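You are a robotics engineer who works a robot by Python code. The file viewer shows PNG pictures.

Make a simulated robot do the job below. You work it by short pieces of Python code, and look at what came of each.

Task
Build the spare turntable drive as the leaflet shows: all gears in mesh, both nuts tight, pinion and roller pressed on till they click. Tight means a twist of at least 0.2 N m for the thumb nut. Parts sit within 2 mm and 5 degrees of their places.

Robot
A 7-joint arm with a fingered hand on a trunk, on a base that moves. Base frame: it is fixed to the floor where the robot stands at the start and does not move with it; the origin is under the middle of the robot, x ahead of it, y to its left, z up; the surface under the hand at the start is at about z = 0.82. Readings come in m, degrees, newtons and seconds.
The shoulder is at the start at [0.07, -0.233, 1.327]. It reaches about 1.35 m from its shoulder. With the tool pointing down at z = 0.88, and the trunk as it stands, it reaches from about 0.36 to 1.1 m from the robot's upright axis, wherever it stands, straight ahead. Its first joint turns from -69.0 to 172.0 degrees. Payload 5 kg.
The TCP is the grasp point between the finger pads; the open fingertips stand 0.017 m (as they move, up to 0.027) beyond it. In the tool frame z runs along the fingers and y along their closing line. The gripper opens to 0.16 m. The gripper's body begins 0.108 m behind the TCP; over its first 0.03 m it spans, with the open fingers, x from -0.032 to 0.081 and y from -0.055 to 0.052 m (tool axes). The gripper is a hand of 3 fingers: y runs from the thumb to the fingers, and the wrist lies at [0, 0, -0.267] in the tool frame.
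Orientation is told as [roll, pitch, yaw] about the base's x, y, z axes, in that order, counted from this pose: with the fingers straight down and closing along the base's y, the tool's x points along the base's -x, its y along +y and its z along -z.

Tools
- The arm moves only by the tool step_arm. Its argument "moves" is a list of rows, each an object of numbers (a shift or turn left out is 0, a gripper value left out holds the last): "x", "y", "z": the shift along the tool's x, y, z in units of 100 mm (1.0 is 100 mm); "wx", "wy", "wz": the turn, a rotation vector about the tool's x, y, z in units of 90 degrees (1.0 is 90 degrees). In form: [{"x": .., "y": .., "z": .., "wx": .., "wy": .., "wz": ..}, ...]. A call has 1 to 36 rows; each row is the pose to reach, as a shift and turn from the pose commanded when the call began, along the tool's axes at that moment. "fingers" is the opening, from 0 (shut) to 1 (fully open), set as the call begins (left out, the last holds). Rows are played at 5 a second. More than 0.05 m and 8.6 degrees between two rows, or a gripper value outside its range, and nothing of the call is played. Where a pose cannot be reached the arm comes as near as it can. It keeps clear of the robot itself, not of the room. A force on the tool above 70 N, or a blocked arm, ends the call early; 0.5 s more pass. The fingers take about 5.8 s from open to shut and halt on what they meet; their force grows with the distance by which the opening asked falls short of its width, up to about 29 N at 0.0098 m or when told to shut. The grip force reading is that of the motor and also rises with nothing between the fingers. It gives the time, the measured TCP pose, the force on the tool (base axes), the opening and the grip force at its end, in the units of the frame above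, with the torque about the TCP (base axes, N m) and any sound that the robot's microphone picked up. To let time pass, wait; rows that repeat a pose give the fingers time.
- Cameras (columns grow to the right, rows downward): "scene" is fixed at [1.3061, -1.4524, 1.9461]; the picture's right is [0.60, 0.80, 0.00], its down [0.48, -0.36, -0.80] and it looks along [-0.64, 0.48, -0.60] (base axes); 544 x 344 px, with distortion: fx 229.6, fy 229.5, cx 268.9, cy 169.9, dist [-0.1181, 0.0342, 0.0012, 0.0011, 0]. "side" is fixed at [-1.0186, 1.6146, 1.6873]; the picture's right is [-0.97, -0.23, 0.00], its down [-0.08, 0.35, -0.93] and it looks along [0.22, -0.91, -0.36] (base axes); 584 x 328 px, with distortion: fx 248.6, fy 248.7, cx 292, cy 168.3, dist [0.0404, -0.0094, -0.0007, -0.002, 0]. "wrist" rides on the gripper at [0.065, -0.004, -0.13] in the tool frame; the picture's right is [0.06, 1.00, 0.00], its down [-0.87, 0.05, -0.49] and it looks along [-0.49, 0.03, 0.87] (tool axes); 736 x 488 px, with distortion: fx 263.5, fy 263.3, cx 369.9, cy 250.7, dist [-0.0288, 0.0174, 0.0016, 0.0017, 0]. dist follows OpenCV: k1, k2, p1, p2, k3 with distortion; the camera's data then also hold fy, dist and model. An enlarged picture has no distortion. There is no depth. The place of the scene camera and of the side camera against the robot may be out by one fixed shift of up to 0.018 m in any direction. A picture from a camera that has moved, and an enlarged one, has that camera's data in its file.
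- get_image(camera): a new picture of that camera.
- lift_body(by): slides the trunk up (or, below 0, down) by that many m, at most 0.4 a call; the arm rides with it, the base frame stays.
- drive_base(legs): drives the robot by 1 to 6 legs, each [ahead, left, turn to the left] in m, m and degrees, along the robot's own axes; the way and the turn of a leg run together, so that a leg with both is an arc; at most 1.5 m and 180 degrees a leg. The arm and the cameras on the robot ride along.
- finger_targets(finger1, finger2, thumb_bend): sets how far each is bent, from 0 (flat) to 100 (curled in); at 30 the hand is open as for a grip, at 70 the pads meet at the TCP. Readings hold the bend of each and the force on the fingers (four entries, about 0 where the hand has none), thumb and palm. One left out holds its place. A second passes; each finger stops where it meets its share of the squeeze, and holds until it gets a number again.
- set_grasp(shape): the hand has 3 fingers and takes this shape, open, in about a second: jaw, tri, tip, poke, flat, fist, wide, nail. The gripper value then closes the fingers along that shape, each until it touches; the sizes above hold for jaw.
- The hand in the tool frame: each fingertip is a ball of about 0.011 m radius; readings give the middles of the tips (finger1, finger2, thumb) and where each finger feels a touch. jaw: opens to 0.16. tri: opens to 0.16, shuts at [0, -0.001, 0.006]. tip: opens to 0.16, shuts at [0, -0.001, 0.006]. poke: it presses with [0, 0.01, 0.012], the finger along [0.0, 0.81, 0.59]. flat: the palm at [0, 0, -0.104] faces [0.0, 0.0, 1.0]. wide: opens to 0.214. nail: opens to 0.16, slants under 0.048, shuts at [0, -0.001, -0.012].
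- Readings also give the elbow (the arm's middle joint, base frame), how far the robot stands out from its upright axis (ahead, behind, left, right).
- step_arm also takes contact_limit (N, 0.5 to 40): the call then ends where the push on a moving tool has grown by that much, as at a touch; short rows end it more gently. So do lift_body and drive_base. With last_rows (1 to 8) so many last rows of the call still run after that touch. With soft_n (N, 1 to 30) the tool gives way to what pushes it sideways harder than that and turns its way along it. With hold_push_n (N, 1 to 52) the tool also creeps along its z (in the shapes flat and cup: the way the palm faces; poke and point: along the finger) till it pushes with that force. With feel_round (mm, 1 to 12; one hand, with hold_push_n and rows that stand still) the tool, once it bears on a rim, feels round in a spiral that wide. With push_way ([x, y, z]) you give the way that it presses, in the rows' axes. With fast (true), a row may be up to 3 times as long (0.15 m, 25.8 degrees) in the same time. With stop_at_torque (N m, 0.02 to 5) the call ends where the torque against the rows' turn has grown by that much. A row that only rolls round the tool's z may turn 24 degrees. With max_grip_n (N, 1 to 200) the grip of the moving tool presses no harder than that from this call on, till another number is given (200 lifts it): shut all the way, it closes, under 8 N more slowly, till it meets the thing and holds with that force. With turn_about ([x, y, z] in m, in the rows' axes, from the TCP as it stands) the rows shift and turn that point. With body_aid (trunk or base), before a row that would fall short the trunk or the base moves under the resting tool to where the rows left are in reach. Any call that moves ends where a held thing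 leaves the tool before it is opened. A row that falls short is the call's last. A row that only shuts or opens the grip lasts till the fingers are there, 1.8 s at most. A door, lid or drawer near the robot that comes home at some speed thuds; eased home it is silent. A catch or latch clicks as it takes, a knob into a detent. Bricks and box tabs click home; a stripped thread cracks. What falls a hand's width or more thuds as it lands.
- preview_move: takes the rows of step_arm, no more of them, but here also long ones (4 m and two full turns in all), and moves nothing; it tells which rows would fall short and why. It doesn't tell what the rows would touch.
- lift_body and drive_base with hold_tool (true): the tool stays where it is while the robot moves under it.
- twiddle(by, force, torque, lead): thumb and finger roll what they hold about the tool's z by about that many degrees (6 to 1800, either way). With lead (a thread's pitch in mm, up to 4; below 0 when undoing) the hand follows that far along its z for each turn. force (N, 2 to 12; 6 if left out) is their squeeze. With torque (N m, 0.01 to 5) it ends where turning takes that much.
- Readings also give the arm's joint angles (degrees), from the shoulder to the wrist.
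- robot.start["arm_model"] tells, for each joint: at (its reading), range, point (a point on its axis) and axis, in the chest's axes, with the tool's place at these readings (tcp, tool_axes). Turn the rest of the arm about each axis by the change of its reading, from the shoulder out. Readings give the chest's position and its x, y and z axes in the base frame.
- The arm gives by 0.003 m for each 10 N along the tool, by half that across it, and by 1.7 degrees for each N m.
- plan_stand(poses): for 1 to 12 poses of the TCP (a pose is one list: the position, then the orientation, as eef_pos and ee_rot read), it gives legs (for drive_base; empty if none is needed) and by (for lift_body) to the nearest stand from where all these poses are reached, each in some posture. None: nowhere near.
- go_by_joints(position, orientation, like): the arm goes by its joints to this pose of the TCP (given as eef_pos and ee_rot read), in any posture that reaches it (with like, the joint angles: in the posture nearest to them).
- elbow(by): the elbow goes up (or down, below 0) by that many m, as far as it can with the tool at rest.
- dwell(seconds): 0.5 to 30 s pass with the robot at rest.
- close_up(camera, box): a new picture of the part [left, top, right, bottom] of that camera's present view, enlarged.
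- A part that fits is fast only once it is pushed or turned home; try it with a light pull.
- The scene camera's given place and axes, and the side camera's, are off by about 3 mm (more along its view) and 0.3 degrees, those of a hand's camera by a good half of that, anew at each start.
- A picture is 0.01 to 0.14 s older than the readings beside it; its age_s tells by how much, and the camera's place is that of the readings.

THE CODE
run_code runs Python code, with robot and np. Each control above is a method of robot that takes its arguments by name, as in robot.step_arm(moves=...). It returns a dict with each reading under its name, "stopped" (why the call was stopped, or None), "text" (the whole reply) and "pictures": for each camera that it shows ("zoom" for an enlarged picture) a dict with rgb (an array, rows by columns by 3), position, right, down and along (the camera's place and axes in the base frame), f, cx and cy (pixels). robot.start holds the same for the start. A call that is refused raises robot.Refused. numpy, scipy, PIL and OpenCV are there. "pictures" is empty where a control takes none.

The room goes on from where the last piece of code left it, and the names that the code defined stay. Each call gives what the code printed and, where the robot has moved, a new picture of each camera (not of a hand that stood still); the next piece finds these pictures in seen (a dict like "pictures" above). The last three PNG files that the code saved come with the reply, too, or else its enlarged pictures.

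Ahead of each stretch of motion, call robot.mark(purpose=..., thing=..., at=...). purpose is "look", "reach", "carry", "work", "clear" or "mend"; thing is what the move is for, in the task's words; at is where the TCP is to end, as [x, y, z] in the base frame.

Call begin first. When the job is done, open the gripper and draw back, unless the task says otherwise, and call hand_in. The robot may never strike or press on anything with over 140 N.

Request:
begin()

```text
The code runs in /workdir/runs/start0.
time: 0.0
eef_pos: [0.5571, -0.4134, 1.0918]
ee_rot: [0.2, 0.1, 0.0]
contact_force: [-0.1, 0.1, -0.7]
wrist_torque: [-0.01, 0.05, 0.01]
opening: 0.1599
gripper_force: 0.1
shape: jaw
bend: [30.0, 30.0, 30.0]
finger forces: [0.1, 0.0, 0.0, 0.0, 0.0, 0.0]
fingertips: [[0.015, 0.09, 0.0075], [-0.0145, 0.0902, 0.0068], [-0.0005, -0.0924, 0.0046]]
joint angles: [-23.2, 133.2, 15.9, 130.4, -53.6, 20.4, 62.4]
elbow: [0.2566, -0.6353, 1.6737]
trunk travel left (down, up): [-0.717, 0.223]
robot x, y, heading: [-0.0032, -0.0036, -0.1]
stands out: [0.619, 0.28, 0.28, 0.744]
chest position: [0.0036, -0.006, 1.326]
chest axes: [[1.0, 0.0, -0.003], [0.0, 1.0, 0.0049], [0.003, -0.0049, 1.0]]
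at 0 s; pictures: scene, wrist, side
```

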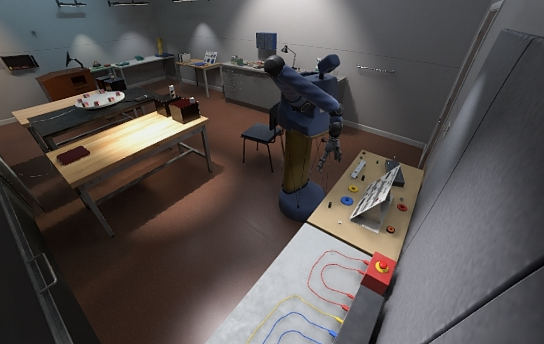

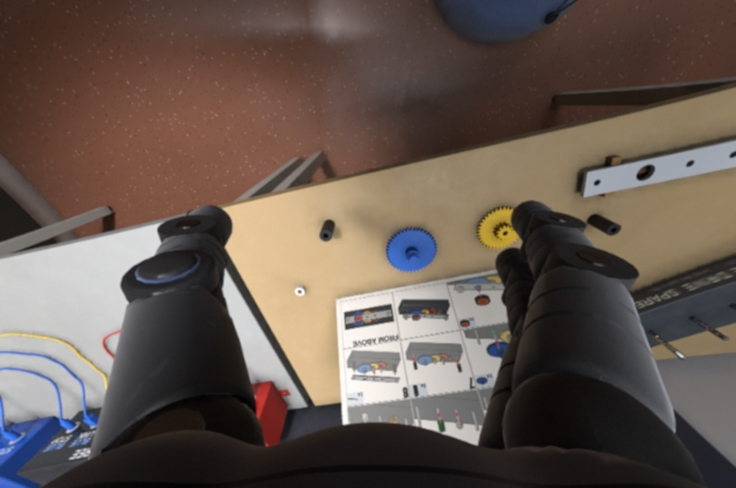

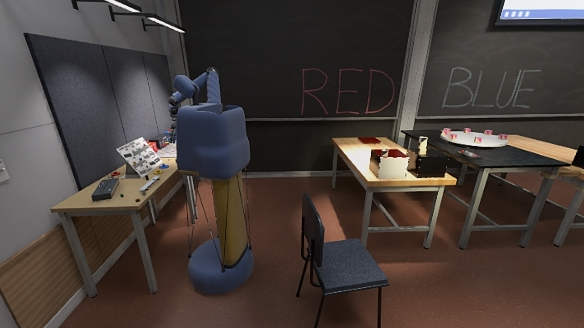

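```python
from PIL import Image
import cv2, json
print(robot.start.keys())
print(robot.start['arm_model'])
for k,v in robot.start['pictures'].items():
    print(k, {a:b for a,b in v.items() if a!='rgb'})
def cu(cam, box, name=None):
    r=robot.close_up(camera=cam, box=box)
    p=r['pictures']['zoom']
    if name: Image.fromarray(p['rgb']).save(name)
    return p
p=cu('scene',[300,130,440,260],'a.png'); print(p['rgb'].shape, {a:b for a,b in p.items() if a!='rgb'})
p=cu('side',[70,125,190,215],'b.png')
p=cu('wrist',[325,260,525,440],'c.png')
```

```text
dict_keys(['stopped', 'text', 'time', 'eef_pos', 'ee_rot', 'contact_force', 'wrist_torque', 'opening', 'gripper_force', 'shape', 'bend', 'finger forces', 'fingertips', 'joint angles', 'elbow', 'trunk travel left (down, up)', 'robot x, y, heading', 'stands out', 'chest position', 'chest axes', 'pictures', 'arm_model'])
{'at': [-23.23, 133.22, 15.88, 130.43, -53.61, 20.38, 62.38], 'range': [[-66.0, 170.0], [-23.0, 147.0], [-147.0, 147.0], [2.0, 144.0], [-84.0, 84.0], [-115.0, 115.0], [-172.0, 172.0]], 'point': [[0.0661, -0.1388, 0.0014], [0.0661, -0.2268, 0.0018], [0.1113, -0.349, 0.1086], [0.253, -0.6273, 0.3503], [0.5214, -0.3837, 0.1267], [0.5509, -0.3997, 0.0387], [0.5512, -0.4002, -0.0163]], 'axis': [[0.0, -1.0, 0.0049], [-0.9201, 0.0019, 0.3918], [0.2682, -0.7257, 0.6336], [0.0229, 0.6623, 0.7489], [0.8288, -0.4315, 0.3562], [0.4636, 0.886, -0.0054], [0.005, -0.0088, -0.9999]], 'slides': [False, False, False, False, False, False, False], 'tcp': [0.5522, -0.402, -0.228], 'tool_axes': [[-1.0, 0.0, -0.005], [0.0, 1.0, -0.0088], [0.005, -0.0088, -0.9999]]}
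scene {'position': array([ 1.3061, -1.4524,  1.9461]), 'right': array([0.5978, 0.8016, 0.    ]), 'down': array([ 0.4794, -0.3575, -0.8015]), 'along': array([-0.6425,  0.4792, -0.598 ]), 'f': 229.6, 'cx': 268.9, 'cy': 169.9, 'fy': 229.5, 'dist': array([-0.1181,  0.0342,  0.0012,  0.0011,  0.    ]), 'model': 'radial', 'age_s': 0.092}
wrist {'position': array([ 0.4935, -0.4161,  1.2225]), 'right': array([-6.060e-02,  9.982e-01, -1.000e-04]), 'down': array([0.8698, 0.0529, 0.4906]), 'along': array([ 0.4897,  0.0297, -0.8714]), 'f': 263.5, 'cx': 369.9, 'cy': 250.7, 'fy': 263.3, 'dist': array([-0.0288,  0.0174,  0.0016,  0.0017,  0.    ]), 'model': 'radial', 'age_s': 0.021}
side {'position': array([-1.0186,  1.6146,  1.6873]), 'right': array([-0.9728, -0.2316,  0.    ]), 'down': array([-0.0828,  0.3478, -0.9339]), 'along': array([ 0.2163, -0.9085, -0.3575]), 'f': 248.6, 'cx': 292.0, 'cy': 168.3, 'fy': 248.7, 'dist': array([ 0.0404, -0.0094, -0.0007, -0.002 ,  0.    ]), 'model': 'radial', 'age_s': 0.104}
(346, 544, 3) {'position': array([ 1.3061, -1.4524,  1.9461]), 'right': array([0.5978, 0.8016, 0.    ]), 'down': array([ 0.4794, -0.3575, -0.8015]), 'along': array([-0.6425,  0.4792, -0.598 ]), 'f': 568.4, 'cx': 5.6, 'cy': 105.9, 'age_s': 0.092}
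at 0 s; pictures: a.png, b.png, c.png
```

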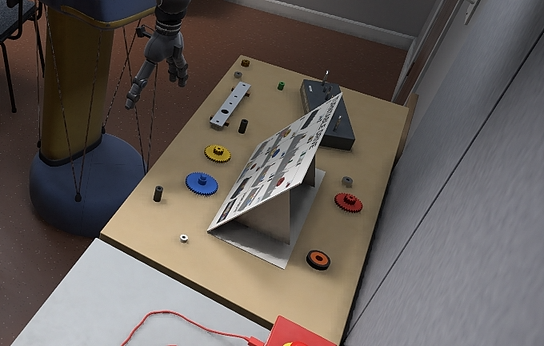

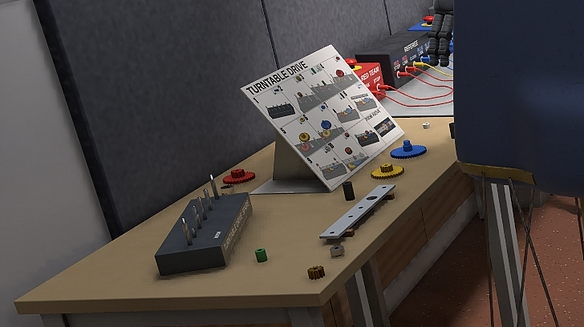

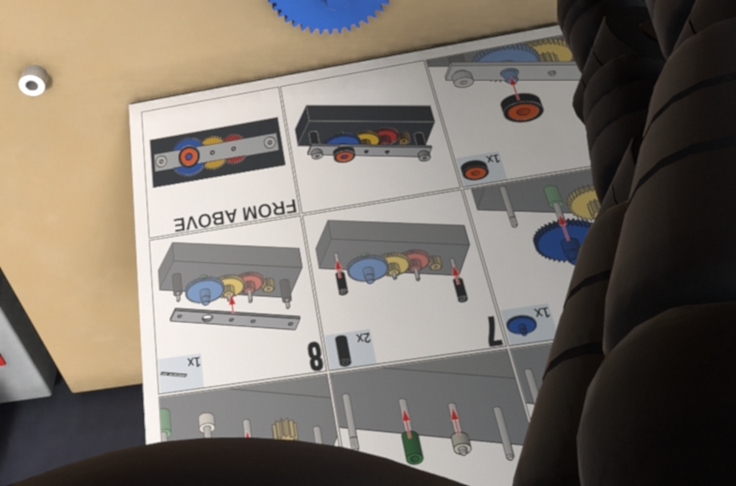

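```python
def up(p,name,s=2,crop=None,rot=0):
    im=p['rgb'] if isinstance(p,dict) else p
    if crop: im=im[crop[1]:crop[3],crop[0]:crop[2]]
    im=cv2.resize(im,None,fx=s,fy=s,interpolation=cv2.INTER_CUBIC)
    if rot: im=np.rot90(im,rot)
    Image.fromarray(np.ascontiguousarray(im)).save(name)
p=cu('side',[112,135,168,181]); print(p['f']); up(p,'a.png',2.5)
p=cu('side',[88,170,160,212]); print(p['f']);up(p,'b.png',2.5)
p=cu('scene',[335,145,415,200]);print(p['f']); up(p,'c.png',2.5)
```

```text
1791.0
1962.7
1375.3
at 0 s; pictures: a.png, b.png, c.png
```

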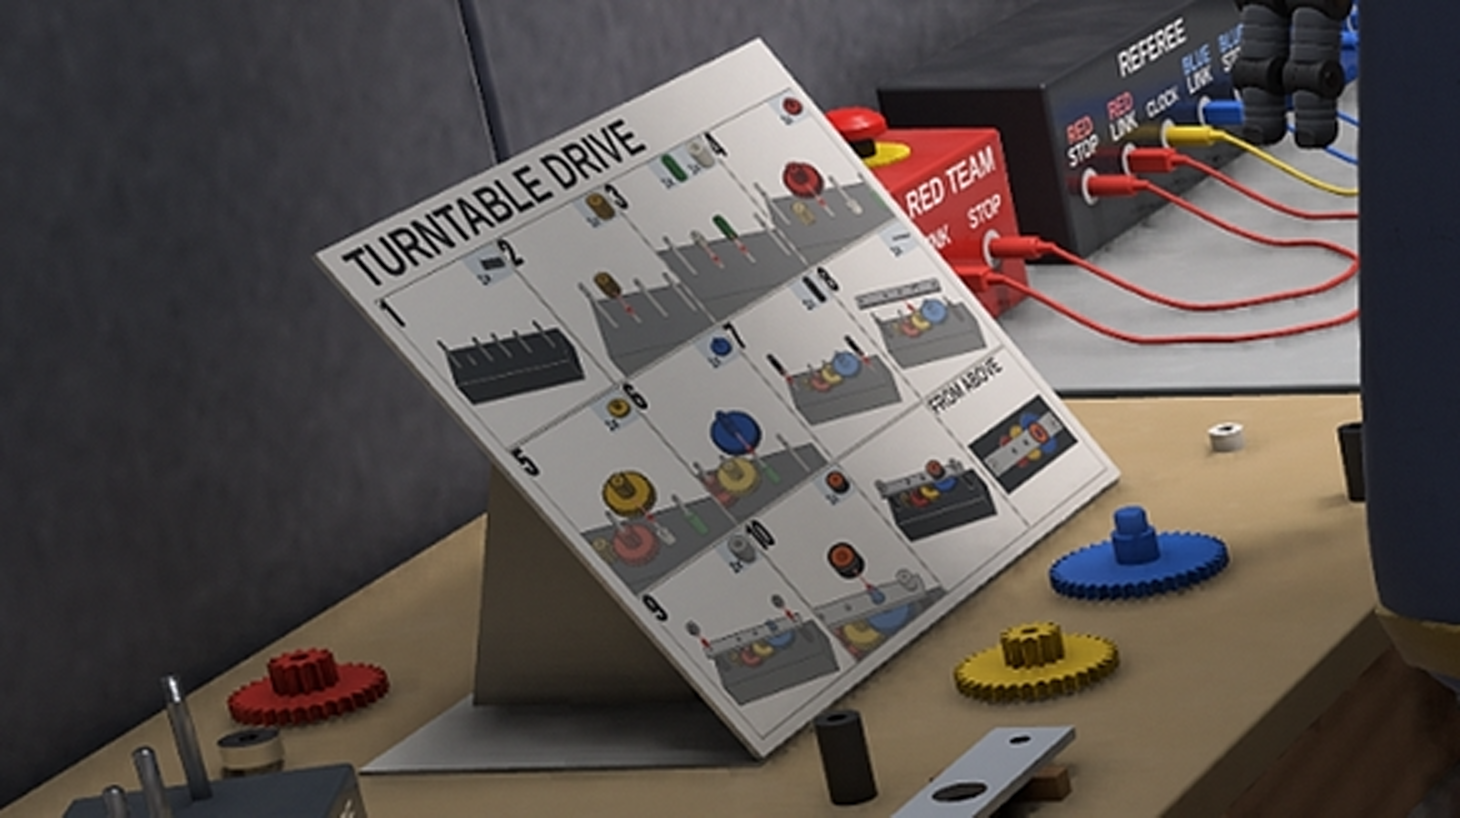

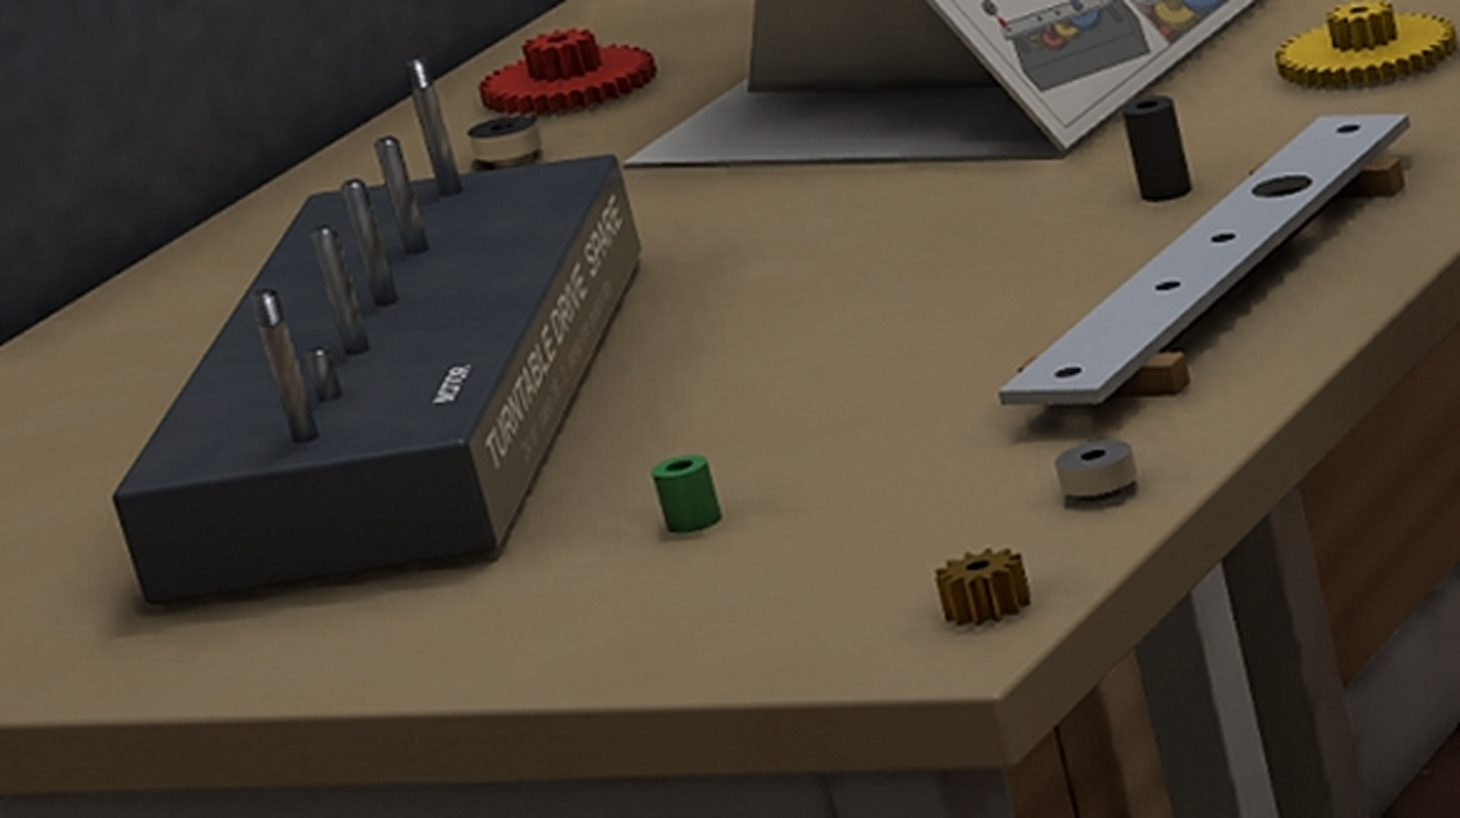

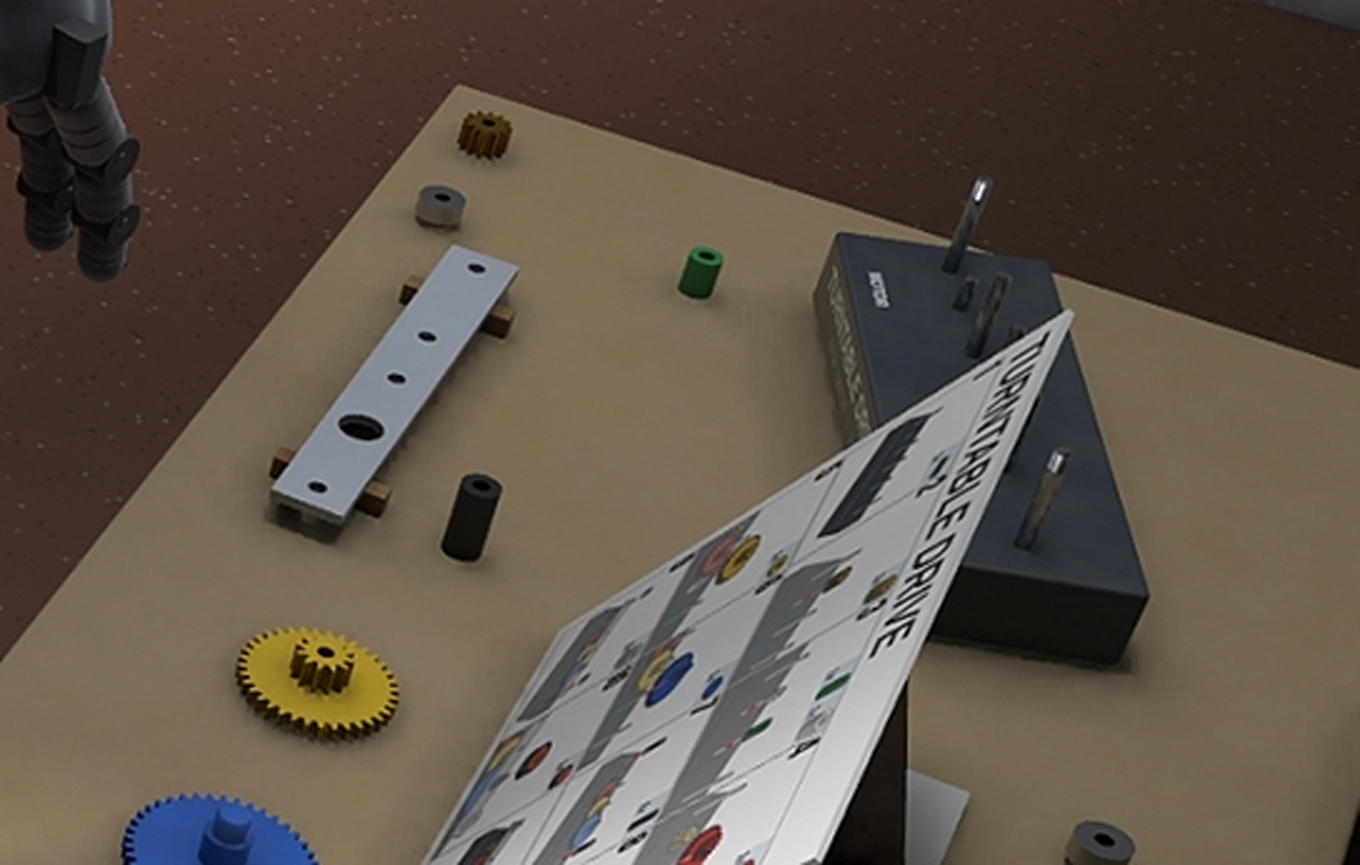

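```python
p=cu('side',[116,135,160,181]); print(p['f'],p['cx'],p['cy'],p['rgb'].shape)
q=cu('side',[112,135,168,181]); print(q['f'],q['cx'],q['cy'])
src=np.float32([[316,257],[757,38],[1120,470],[765,750]])/2.5
W,H=1600,1300
M=cv2.getPerspectiveTransform(src,np.float32([[0,0],[W,0],[W,H],[0,H]]))
Image.fromarray(cv2.warpPerspective(q['rgb'],M,(W,H),flags=cv2.INTER_CUBIC)).save('a.png')
p=cu('scene',[365,190,425,245]);print(p['f']); up(p,'b.png',2.5)
p=cu('scene',[320,180,375,230]);print(p['f']); up(p,'c.png',2.5)
```

```text
1794.2 1383.3 236.5 (327, 584, 3)
1791.0 1367.0 236.6
1339.6
1531.0
at 0 s; pictures: a.png, b.png, c.png
```

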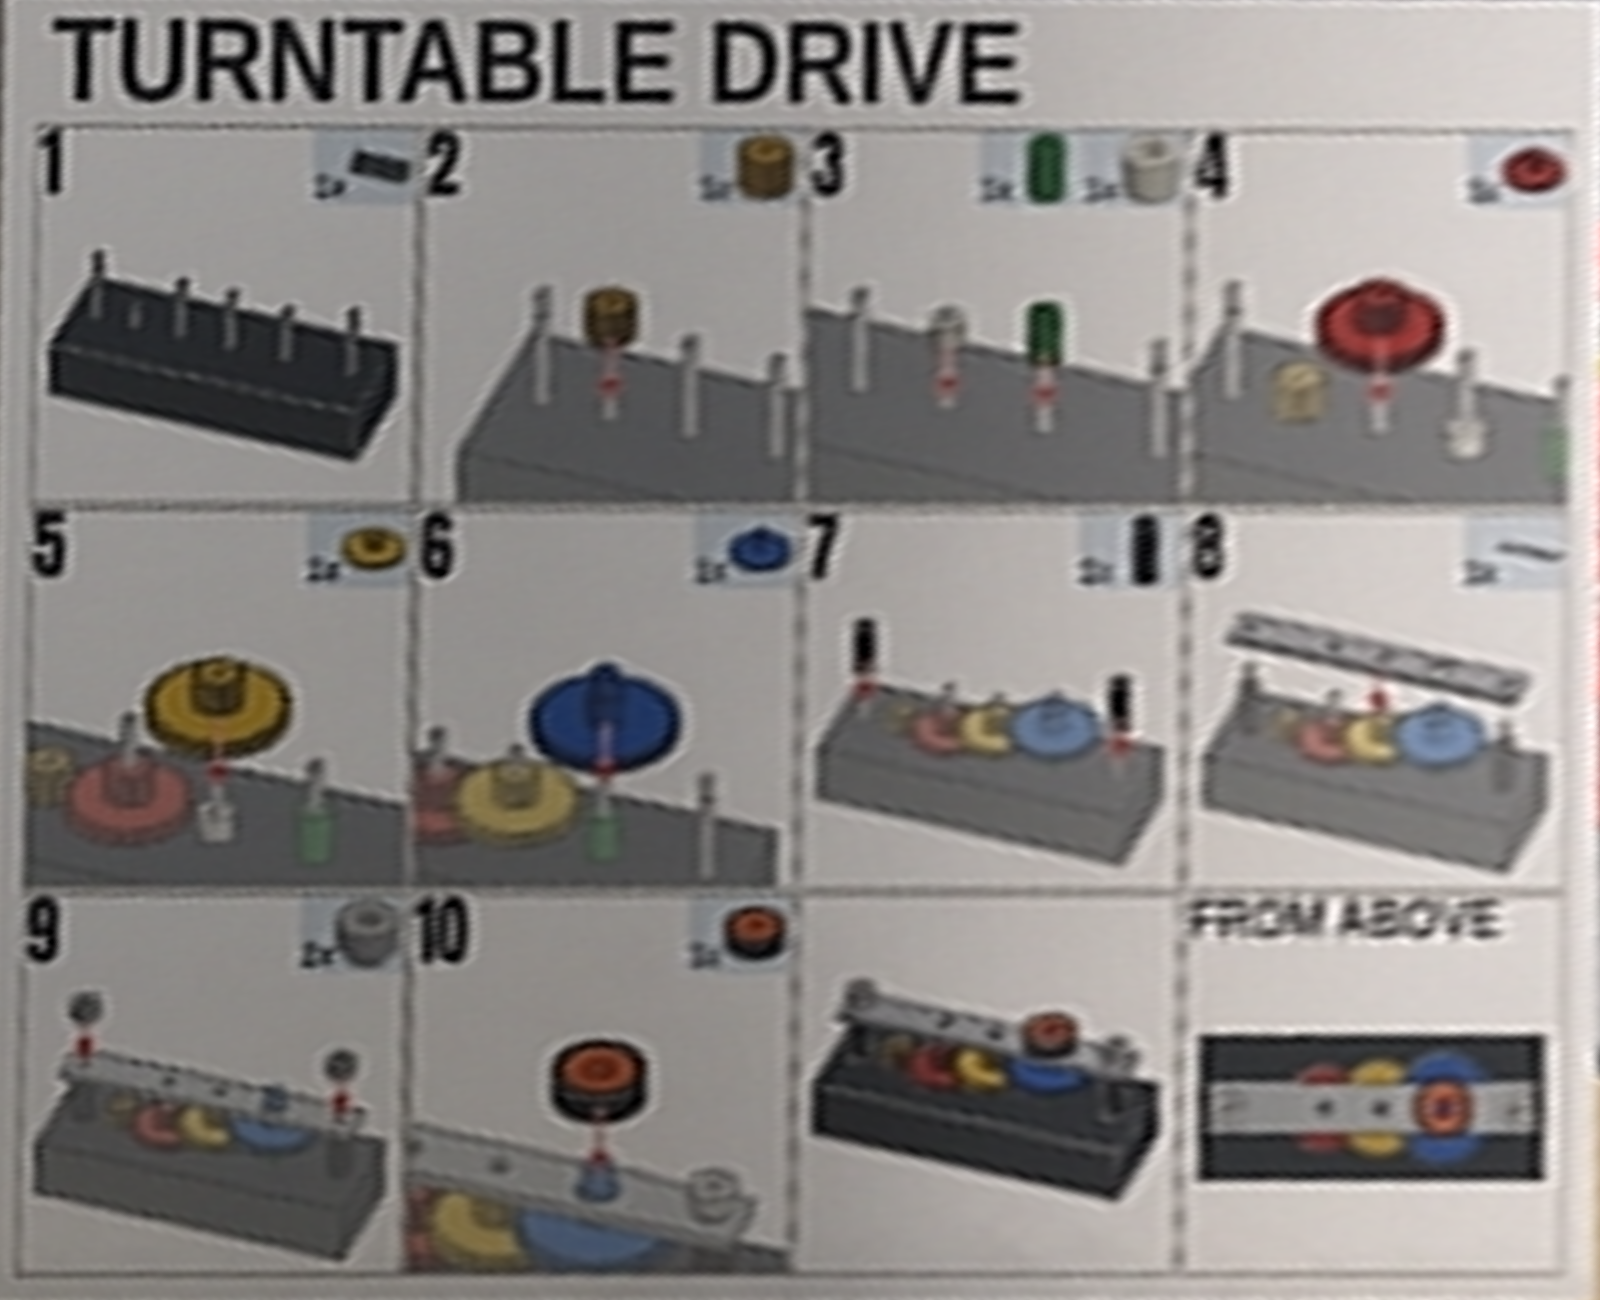

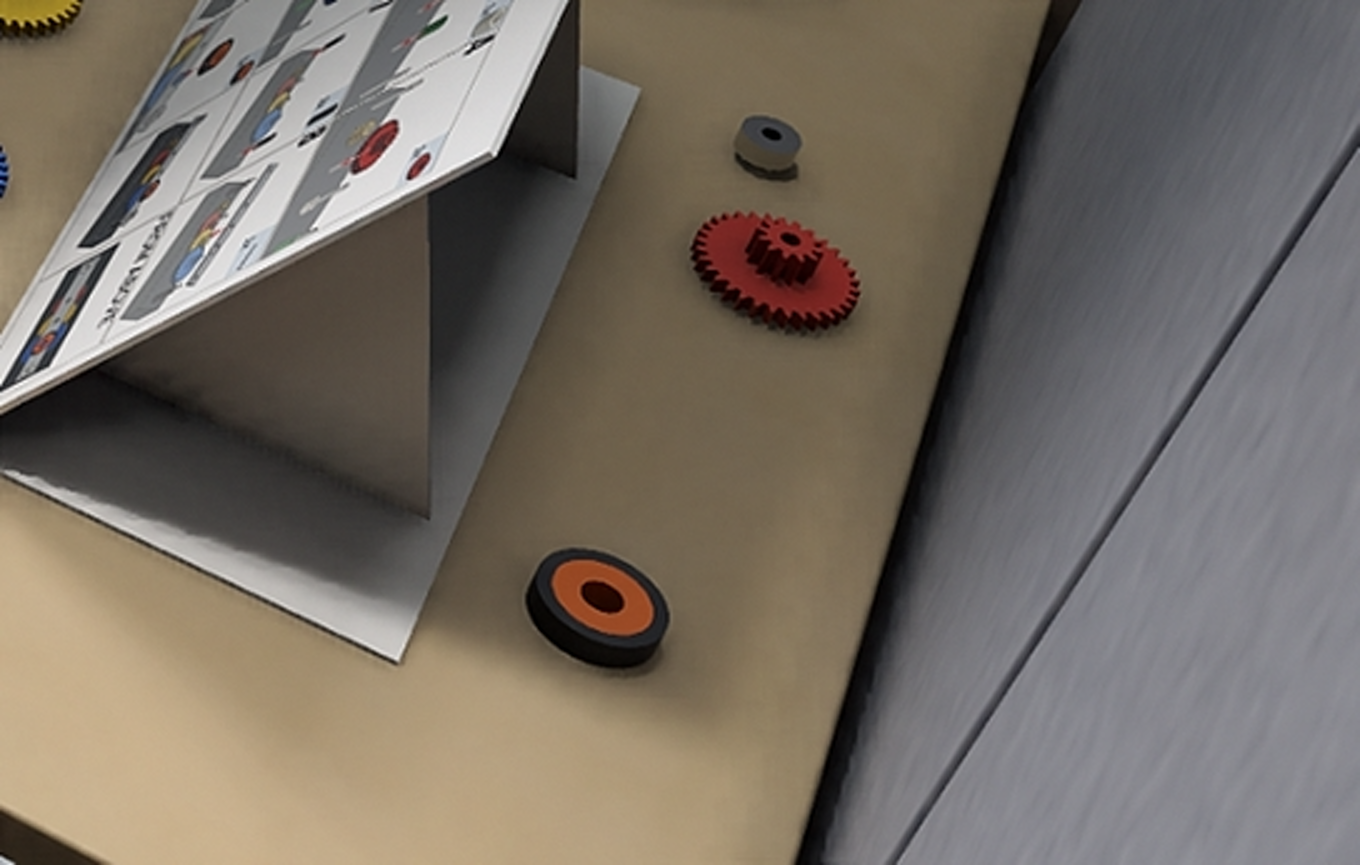

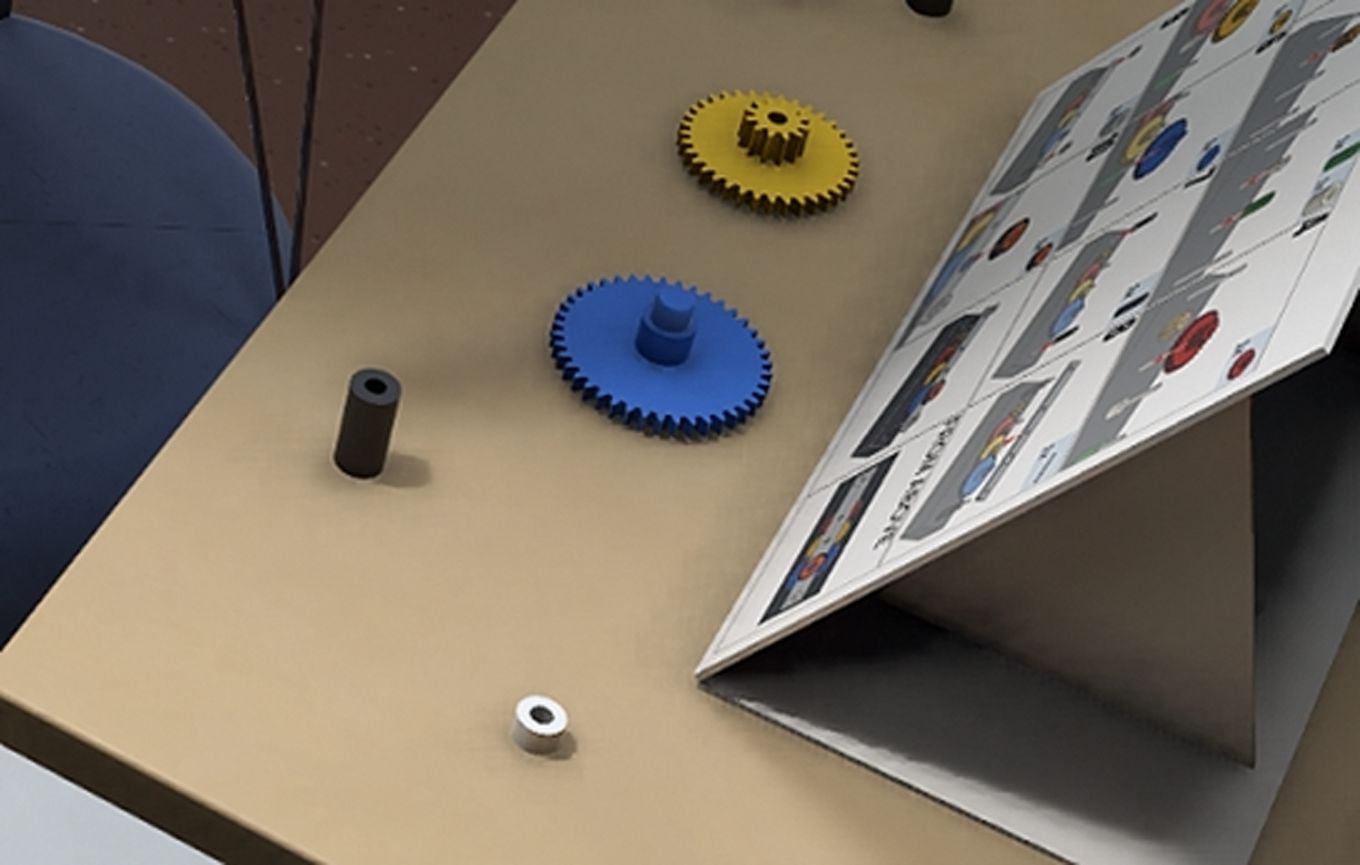

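```python
P={}
P['sideA']=cu('side',[112,135,168,181]);P['sideB']=cu('side',[88,170,160,212])
P['scA']=cu('scene',[335,145,415,200]);P['scB']=cu('scene',[365,190,425,245]);P['scC']=cu('scene',[320,180,375,230])
P['w0']=robot.start['pictures']['wrist']
P['w1']=cu('wrist',[280,190,460,310]); up(P['w1'],'a.png',2)
P['w2']=cu('wrist',[560,125,736,245]); up(P['w2'],'b.png',2)
P['w3']=cu('wrist',[590,250,736,370]); up(P['w3'],'c.png',2)
for k in P: print(k,P[k]['f'],P[k]['cx'],P[k]['cy'],P[k]['rgb'].shape)
```

```text
sideA 1791.0 1367.0 236.6 (327, 584, 3)
sideB 1962.7 1589.9 -13.6 (327, 584, 3)
scA 1375.3 -386.0 157.3 (346, 544, 3)
scB 1339.6 -497.8 -119.7 (346, 544, 3)
scC 1531.0 -263.9 -67.5 (346, 544, 3)
w0 263.5 369.9 250.7 (488, 736, 3)
w1 1061.4 368.2 246.5 (486, 736, 3)
w2 1054.8 -737.7 510.2 (486, 736, 3)
w3 1055.5 -798.2 6.0 (486, 736, 3)
at 0 s; pictures: a.png, b.png, c.png
```

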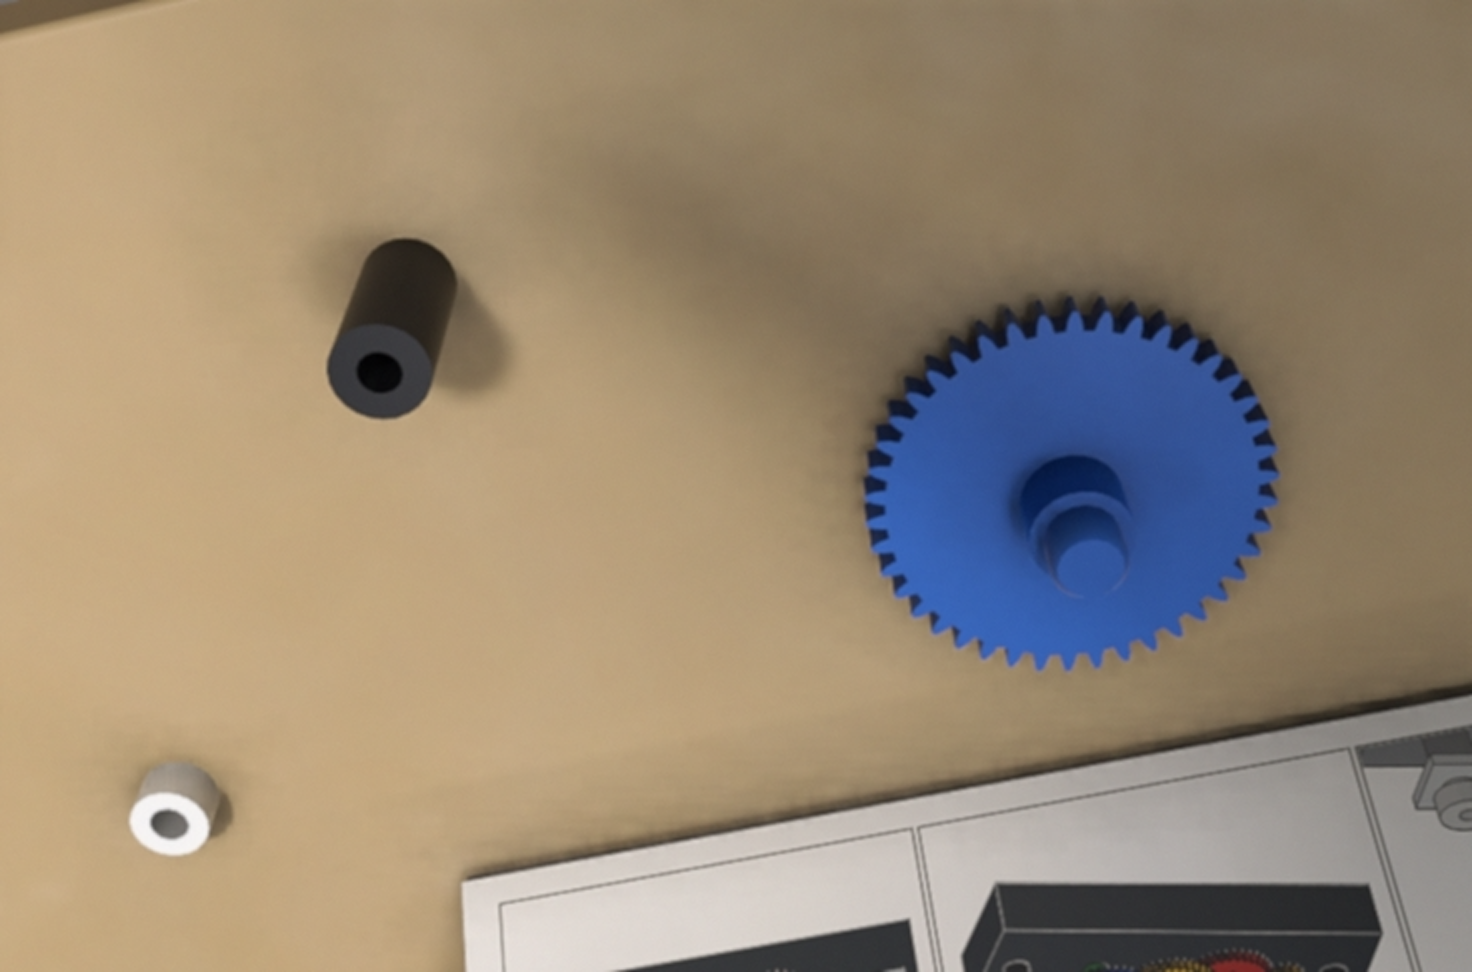

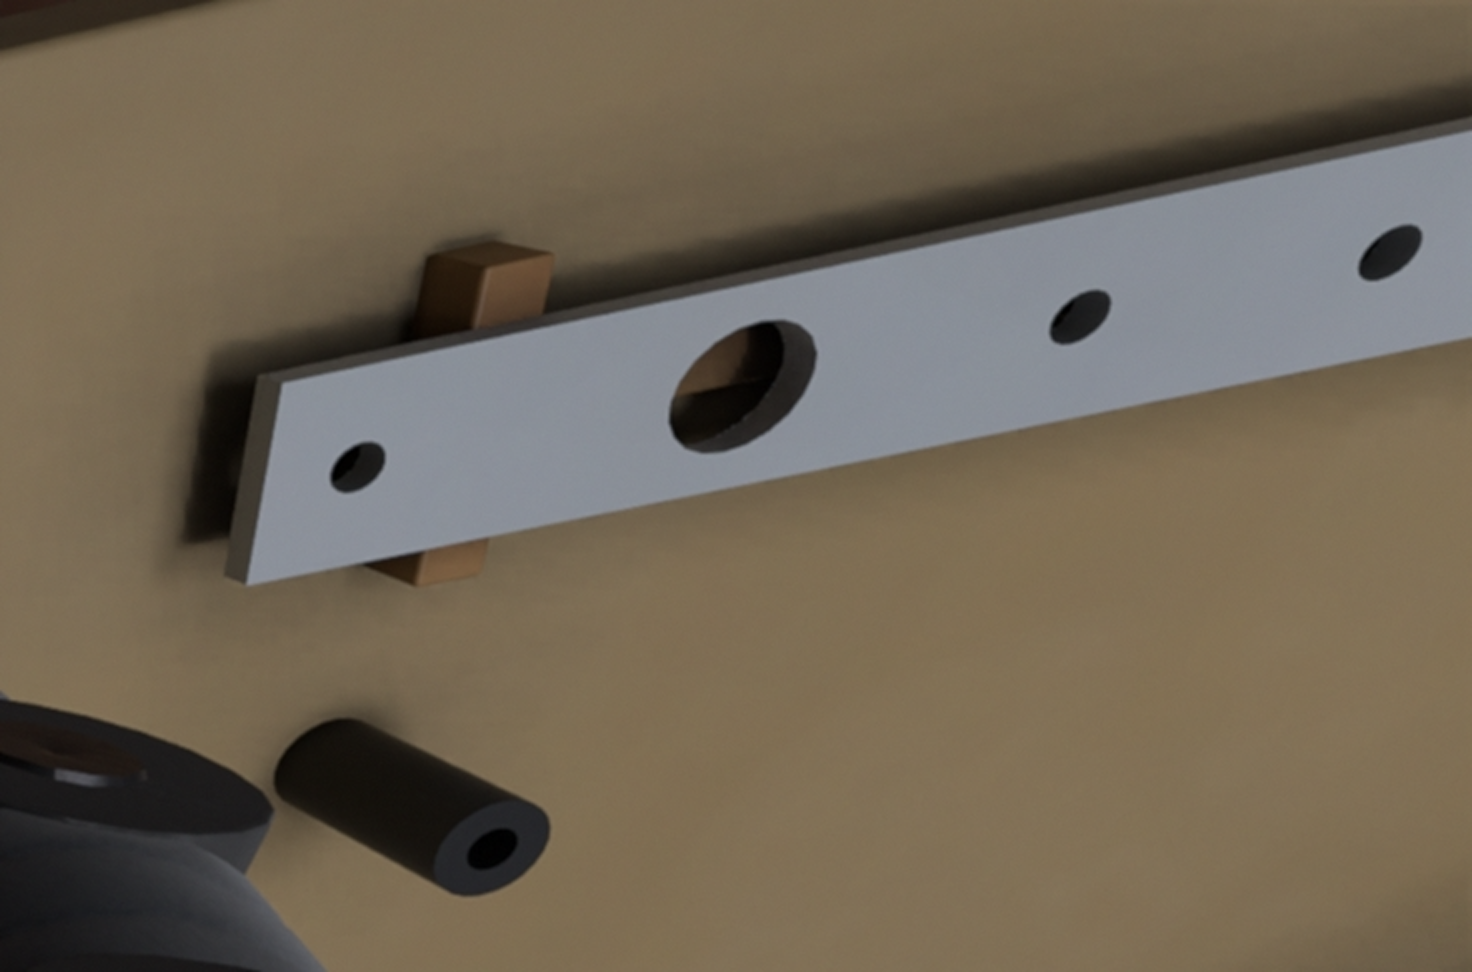

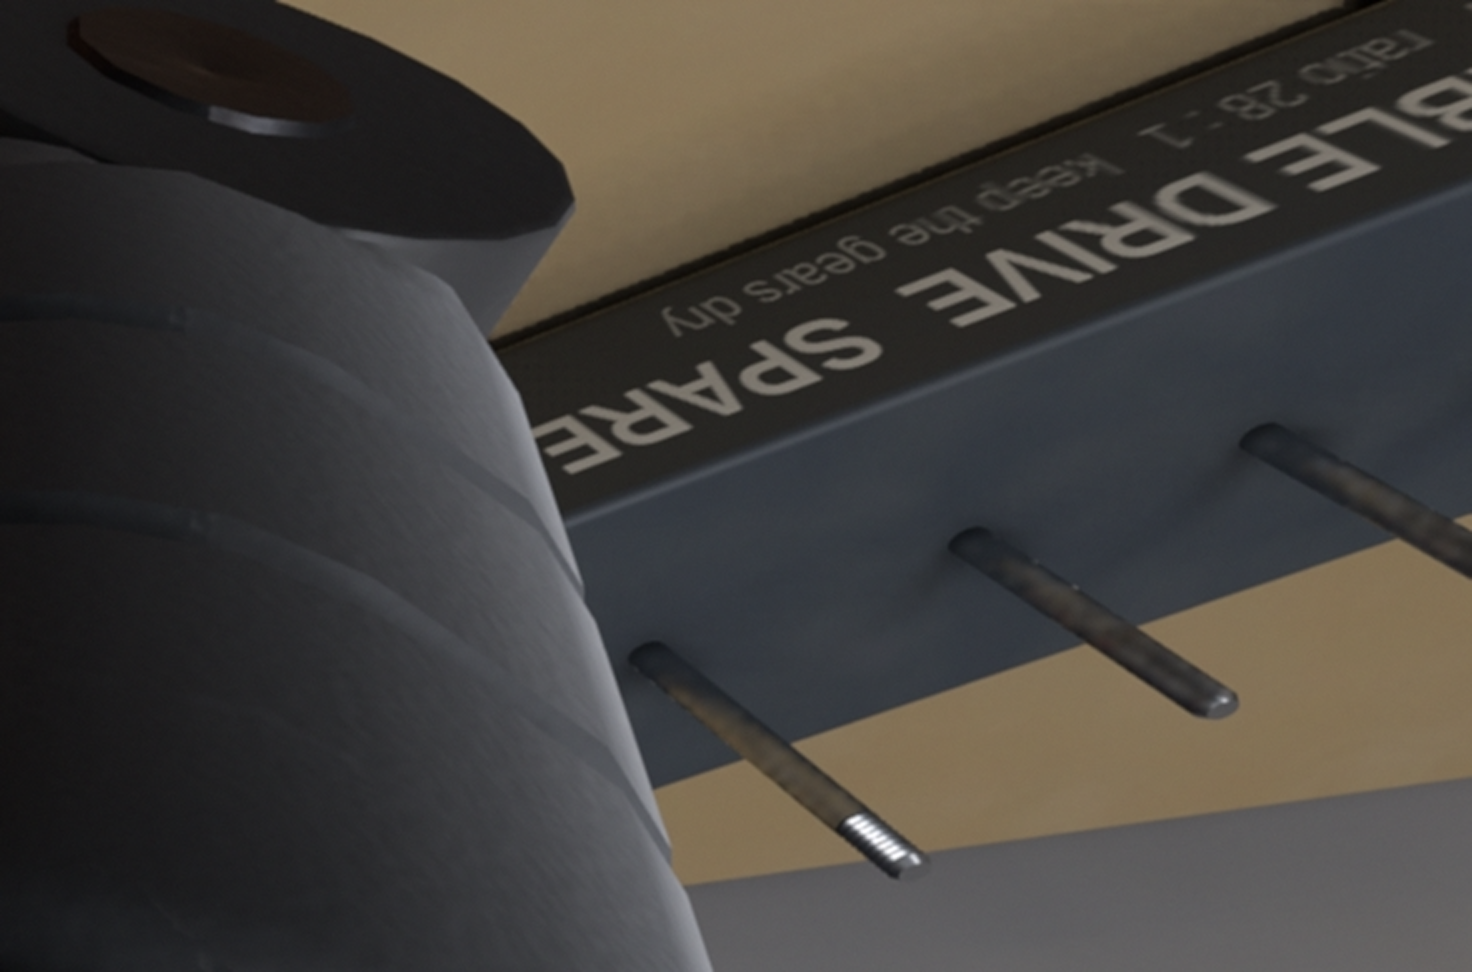

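```python
from scipy.spatial.transform import Rotation as Rot
from scipy.optimize import least_squares
np.set_printoptions(precision=4,suppress=True,linewidth=160)
def ray(p,u,v,s=1):
    u=(u+.5)/s-.5; v=(v+.5)/s-.5
    if 'dist' in p and p['dist'] is not None:
        K=np.array([[p['f'],0,p['cx']],[0,p.get('fy',p['f']),p['cy']],[0,0,1]])
        x,y=cv2.undistortPoints(np.array([[[u,v]]],float),K,np.array(p['dist'],float))[0,0]
    else: x=(u-p['cx'])/p['f']; y=(v-p['cy'])/p['f']
    d=p['along']+x*p['right']+y*p['down']
    return np.array(p['position']),d/np.linalg.norm(d)
def onz(p,u,v,z,s=1):
    o,d=ray(p,u,v,s); return o+d*(z-o[2])/d[2]
def tri(rays):
    A=np.zeros((3,3));b=np.zeros(3)
    for o,d in rays:
        M=np.eye(3)-np.outer(d,d);A+=M;b+=M@o
    x=np.linalg.solve(A,b)
    return x,[round(1000*np.linalg.norm(np.cross(x-o,d)),1) for o,d in rays]
S={'sideA':2.5,'sideB':2.5,'scA':2.5,'scB':2.5,'scC':2.5,'w1':2,'w2':2,'w3':2}
obs={
'spacerR':[('w1',380,371),('scC',375,385)],
'white':[('w1',170,823),('scC',542,715),('sideA',1225,428)],
'blue':[('w1',1090,566),('scC',676,303),('sideA',1131,511)],
'yellow':[('scC',777,118),('scA',326,652),('sideA',1029,630),('sideB',1360,9)],
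'spacerL':[('w2',492,848),('scA',482,485),('sideB',1148,104),('sideA',837,718)],
'brH5':[('w2',358,466),('scA',317,486),('sideB',1348,128)],
'brH4':[('w2',742,386),('scA',361,427),('sideB',1282,185)],
'brH3':[('w2',1080,317),('scA',397,378),('sideB',1223,238)],
'brH2':[('w2',1390,252),('scA',427,336),('sideB',1167,286)],
'brH1':[('scA',476,268),('sideB',1068,372)],
'nutL':[('scA',442,197),('sideB',1093,455)],
'pinion':[('scA',487,123),('sideB',978,565)],
'green':[('scA',706,256),('sideB',680,465)],
'studA':[('scA',984,180),('sideB',265,293)],
'motor':[('scA',971,281),('sideB',317,351)],
'pin1':[('scA',1003,276),('sideB',322,229)],
'pin2':[('scA',1017,328),('sideB',353,183)],
'pin3':[('w3',1220,705),('sideB',386,140)],
'studB':[('w3',912,868),('scA',1061,453),('sideB',416,62),('sideA',171,678)],
'studA0':[('scA',952,266),('sideB',304,435)],
'studB0':[('w3',650,657),('scA',1025,543),('sideB',450,190)],
'nutR':[('scB',770,133),('sideB',503,125),('scA',1105,840),('sideA',249,738)],
'red':[('scB',791,239),('sideB',559,36),('sideA',300,657)],
'leafTL':[('scA',1070,311),('sideA',316,257)],
'leafTR':[('scC',1327,350),('sideA',757,38),('scB',494,154)],
'leafBR':[('scC',696,673),('sideA',1120,470),('w1',463,882)],
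'leafBL':[('scA',558,632),('sideA',765,750)],
}
for k,l in obs.items():
    print(k,*tri([ray(P[n],u,v,S[n]) for n,u,v in l]))
```

```text
spacerR [ 0.6773 -0.4721  0.8578] [np.float64(1.9), np.float64(1.9)]
white [ 0.8166 -0.5268  0.8294] [np.float64(5.8), np.float64(1.9), np.float64(7.6)]
blue [ 0.7185 -0.3291  0.8538] [np.float64(4.7), np.float64(2.0), np.float64(6.5)]
yellow [ 0.6689 -0.1882  0.8449] [np.float64(4.3), np.float64(4.1), np.float64(4.8), np.float64(3.6)]
spacerL [ 0.643  -0.0318  0.8602] [np.float64(5.5), np.float64(3.9), np.float64(4.4), np.float64(4.7)]
brH5 [ 0.5779 -0.0737  0.8376] [np.float64(4.4), np.float64(2.6), np.float64(6.6)]
brH4 [ 0.5598 -0.0121  0.8377] [np.float64(4.5), np.float64(2.7), np.float64(6.5)]
brH3 [0.5443 0.0408 0.8374] [np.float64(4.1), np.float64(2.5), np.float64(6.0)]
brH2 [0.5304 0.0875 0.8375] [np.float64(4.1), np.float64(2.7), np.float64(6.3)]
brH1 [0.5104 0.1647 0.8387] [np.float64(4.1), np.float64(4.1)]
nutL [0.4516 0.2178 0.8348] [np.float64(4.0), np.float64(4.0)]
pinion [0.4203 0.3067 0.8367] [np.float64(4.3), np.float64(4.3)]
green [0.5836 0.2748 0.8425] [np.float64(4.1), np.float64(4.1)]
studA [0.6874 0.33   0.9274] [np.float64(4.2), np.float64(4.2)]
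motor [0.7115 0.2992 0.887 ] [np.float64(4.3), np.float64(4.3)]
pin1 [0.7374 0.2642 0.9194] [np.float64(4.6), np.float64(4.6)]
pin2 [0.7662 0.225  0.9191] [np.float64(4.6), np.float64(4.6)]
pin3 [0.7979 0.1851 0.9163] [np.float64(4.0), np.float64(4.0)]
studB [0.8368 0.1318 0.9265] [np.float64(2.9), np.float64(5.5), np.float64(4.0), np.float64(4.0)]
studA0 [0.6879 0.3313 0.8702] [np.float64(3.7), np.float64(3.7)]
studB0 [0.8367 0.1319 0.8679] [np.float64(2.8), np.float64(2.6), np.float64(5.3)]
nutR [0.9582 0.0031 0.8342] [np.float64(4.5), np.float64(4.3), np.float64(4.2), np.float64(4.3)]
red [ 1.0025 -0.0692  0.8454] [np.float64(5.5), np.float64(2.8), np.float64(2.8)]
leafTL [ 0.8589 -0.0106  1.0822] [np.float64(3.7), np.float64(3.7)]
leafTR [ 0.9807 -0.4146  1.0828] [np.float64(2.8), np.float64(5.5), np.float64(2.7)]
leafBR [ 0.8355 -0.4592  0.8238] [np.float64(1.6), np.float64(7.5), np.float64(6.1)]
leafBL [ 0.7178 -0.0601  0.8257] [np.float64(4.7), np.float64(4.7)]
at 0 s; pictures: none, as the robot has not moved
```

```python
R0=np.diag([-1.,1,-1])
def Rtool(rpy): return Rot.from_euler('xyz',rpy,degrees=True).as_matrix()@R0
def camR(p): 
    M=np.c_[p['right'],p['down'],p['along']]; U,_,V=np.linalg.svd(M); return U@V
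def kind(n): return 'wrist' if n[0]=='w' else ('side' if n.startswith('side') else 'scene')
CAL={'wrist':np.zeros(6),'side':np.zeros(6),'scene':np.zeros(6)}
def fixp(p,k,cal=None):
    c=(cal or CAL)[k]; R=camR(p); q=dict(p)
    q['position']=p['position']+R@c[:3]; R2=R@Rot.from_rotvec(c[3:]).as_matrix()
    q['right'],q['down'],q['along']=R2.T; return q
def proj(p,X,s=1):
    X=np.atleast_2d(X)-p['position']; z=X@p['along']; x=X@p['right']/z; y=X@p['down']/z
    if 'dist' in p:
        k1,k2,p1,p2,k3=p['dist']; r2=x*x+y*y; g=1+k1*r2+k2*r2*r2
        x,y=x*g+2*p1*x*y+p2*(r2+2*x*x), y*g+p1*(r2+2*y*y)+2*p2*x*y
    return (np.c_[x*p['f']+p['cx'],y*p.get('fy',p['f'])+p['cy']]+.5)*s-.5
names=list(obs); X0=np.array([tri([ray(P[n],u,v,S[n]) for n,u,v in obs[k]])[0] for k in names])
def res(x):
    cal={'wrist':x[:6],'side':x[6:12],'scene':x[12:18]}; X=x[18:].reshape(-1,3); r=[]
    Q={n:fixp(P[n],kind(n),cal) for n in S}
    for k,Xi in zip(names,X):
        for n,u,v in obs[k]: r+=list((proj(Q[n],Xi,S[n])[0]-[u,v])/2.0)
    r+=list(x[:3]/.002)+list(x[3:6]/.003)+list(x[6:9]/.01)+list(x[9:12]/.005)+list(x[12:15]/.01)+list(x[15:18]/.005)
    D=dict(zip(names,X))
    for a,b in [('brH1','brH5'),('brH2','brH4'),('spacerR','spacerL'),('nutL','nutR'),('studA','studB'),('leafTL','leafTR')]: r.append((D[a][2]-D[b][2])/.0003)
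    return np.array(r)
sol=least_squares(res,np.r_[np.zeros(18),X0.ravel()],loss='soft_l1',x_scale=.001)
x=sol.x; CAL={'wrist':x[:6],'side':x[6:12],'scene':x[12:18]}; print(CAL, np.abs(sol.fun).max())
W0=dict(zip(names,x[18:].reshape(-1,3)))
for k in W0: print(k,W0[k])
Q={n:fixp(P[n],kind(n)) for n in P}
zt=0.82
print('roller',onz(Q['scB'],602,596,zt+.014,2.5))
print('foot',onz(Q['scB'],400,662,zt,2.5),onz(Q['scB'],640,88,zt,2.5),'supports',onz(Q['scB'],430,519,zt,2.5),onz(Q['scB'],576,179,zt,2.5))
print('table corner',tri([ray(Q['scA'],459,84,2.5),ray(Q['sideB'],1000,699,2.5)]),onz(Q['scC'],0,655,zt,2.5),'far',onz(Q['scB'],1048,5,zt,2.5),onz(Q['scB'],795,860,zt,2.5))
print('base corners',tri([ray(Q['scA'],838,233,2.5),ray(Q['sideB'],467,442,2.5)]),tri([ray(Q['scA'],1048,260,2.5),ray(Q['sideB'],116,494,2.5)]),tri([ray(Q['scA'],1147,596,2.5),ray(Q['sideB'],312,195,2.5)]))
p=cu('scene',[305,105,365,180]); up(p,'a.png',2.5)
p=cu('side',[150,60,270,300]); up(p,'b.png',2.5)
```

```text
{'wrist': array([ 0.0001,  0.0005,  0.0002, -0.0003,  0.0008, -0.0008]), 'side': array([ 0.0059,  0.0007,  0.0007, -0.0007,  0.0023,  0.0014]), 'scene': array([-0.007 , -0.0016,  0.0042,  0.0008,  0.0026, -0.0007])} 1.435995624097501
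spacerR [ 0.6749 -0.4724  0.8608]
white [ 0.8102 -0.5281  0.8306]
blue [ 0.7129 -0.3309  0.8552]
yellow [ 0.6608 -0.19    0.8446]
spacerL [ 0.6373 -0.0361  0.8608]
brH5 [ 0.5736 -0.0769  0.8389]
brH4 [ 0.5556 -0.0153  0.8387]
brH3 [0.5403 0.0373 0.8386]
brH2 [0.5266 0.0838 0.8387]
brH1 [0.5032 0.163  0.8389]
nutL [0.4445 0.2163 0.8349]
pinion [0.4134 0.3053 0.8372]
green [0.577  0.2724 0.8431]
studA [0.6815 0.3266 0.928 ]
motor [0.7053 0.2959 0.8878]
pin1 [0.7312 0.2608 0.9201]
pin2 [0.76   0.2216 0.9199]
pin3 [0.7925 0.1783 0.9169]
studB [0.8308 0.1266 0.9279]
studA0 [0.6816 0.3279 0.8709]
studB0 [0.8318 0.127  0.8696]
nutR [ 0.9513 -0.0008  0.8349]
red [ 0.9945 -0.074   0.8452]
leafTL [ 0.8524 -0.0152  1.0829]
leafTR [ 0.9737 -0.4174  1.0829]
leafBR [ 0.8289 -0.4608  0.8248]
leafBL [ 0.7103 -0.0623  0.8258]
roller [ 1.0476 -0.3211  0.834 ]
foot [ 1.013  -0.4042  0.82  ] [ 0.8919 -0.0007  0.82  ] supports [ 0.9792 -0.327   0.82  ] [ 0.9069 -0.0849  0.82  ]
table corner (array([0.36  , 0.3597, 0.8183]), [np.float64(1.0), np.float64(1.0)]) [ 0.6625 -0.662   0.82  ] far [0.9825 0.2221 0.82  ] [ 1.1559 -0.3665  0.82  ]
base corners (array([0.6242, 0.3137, 0.8676]), [np.float64(0.4), np.float64(0.4)]) (array([0.7092, 0.3796, 0.869 ]), [np.float64(0.7), np.float64(0.7)]) (array([0.8878, 0.1402, 0.8673]), [np.float64(0.3), np.float64(0.3)])
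at 0 s; pictures: a.png, b.png
```

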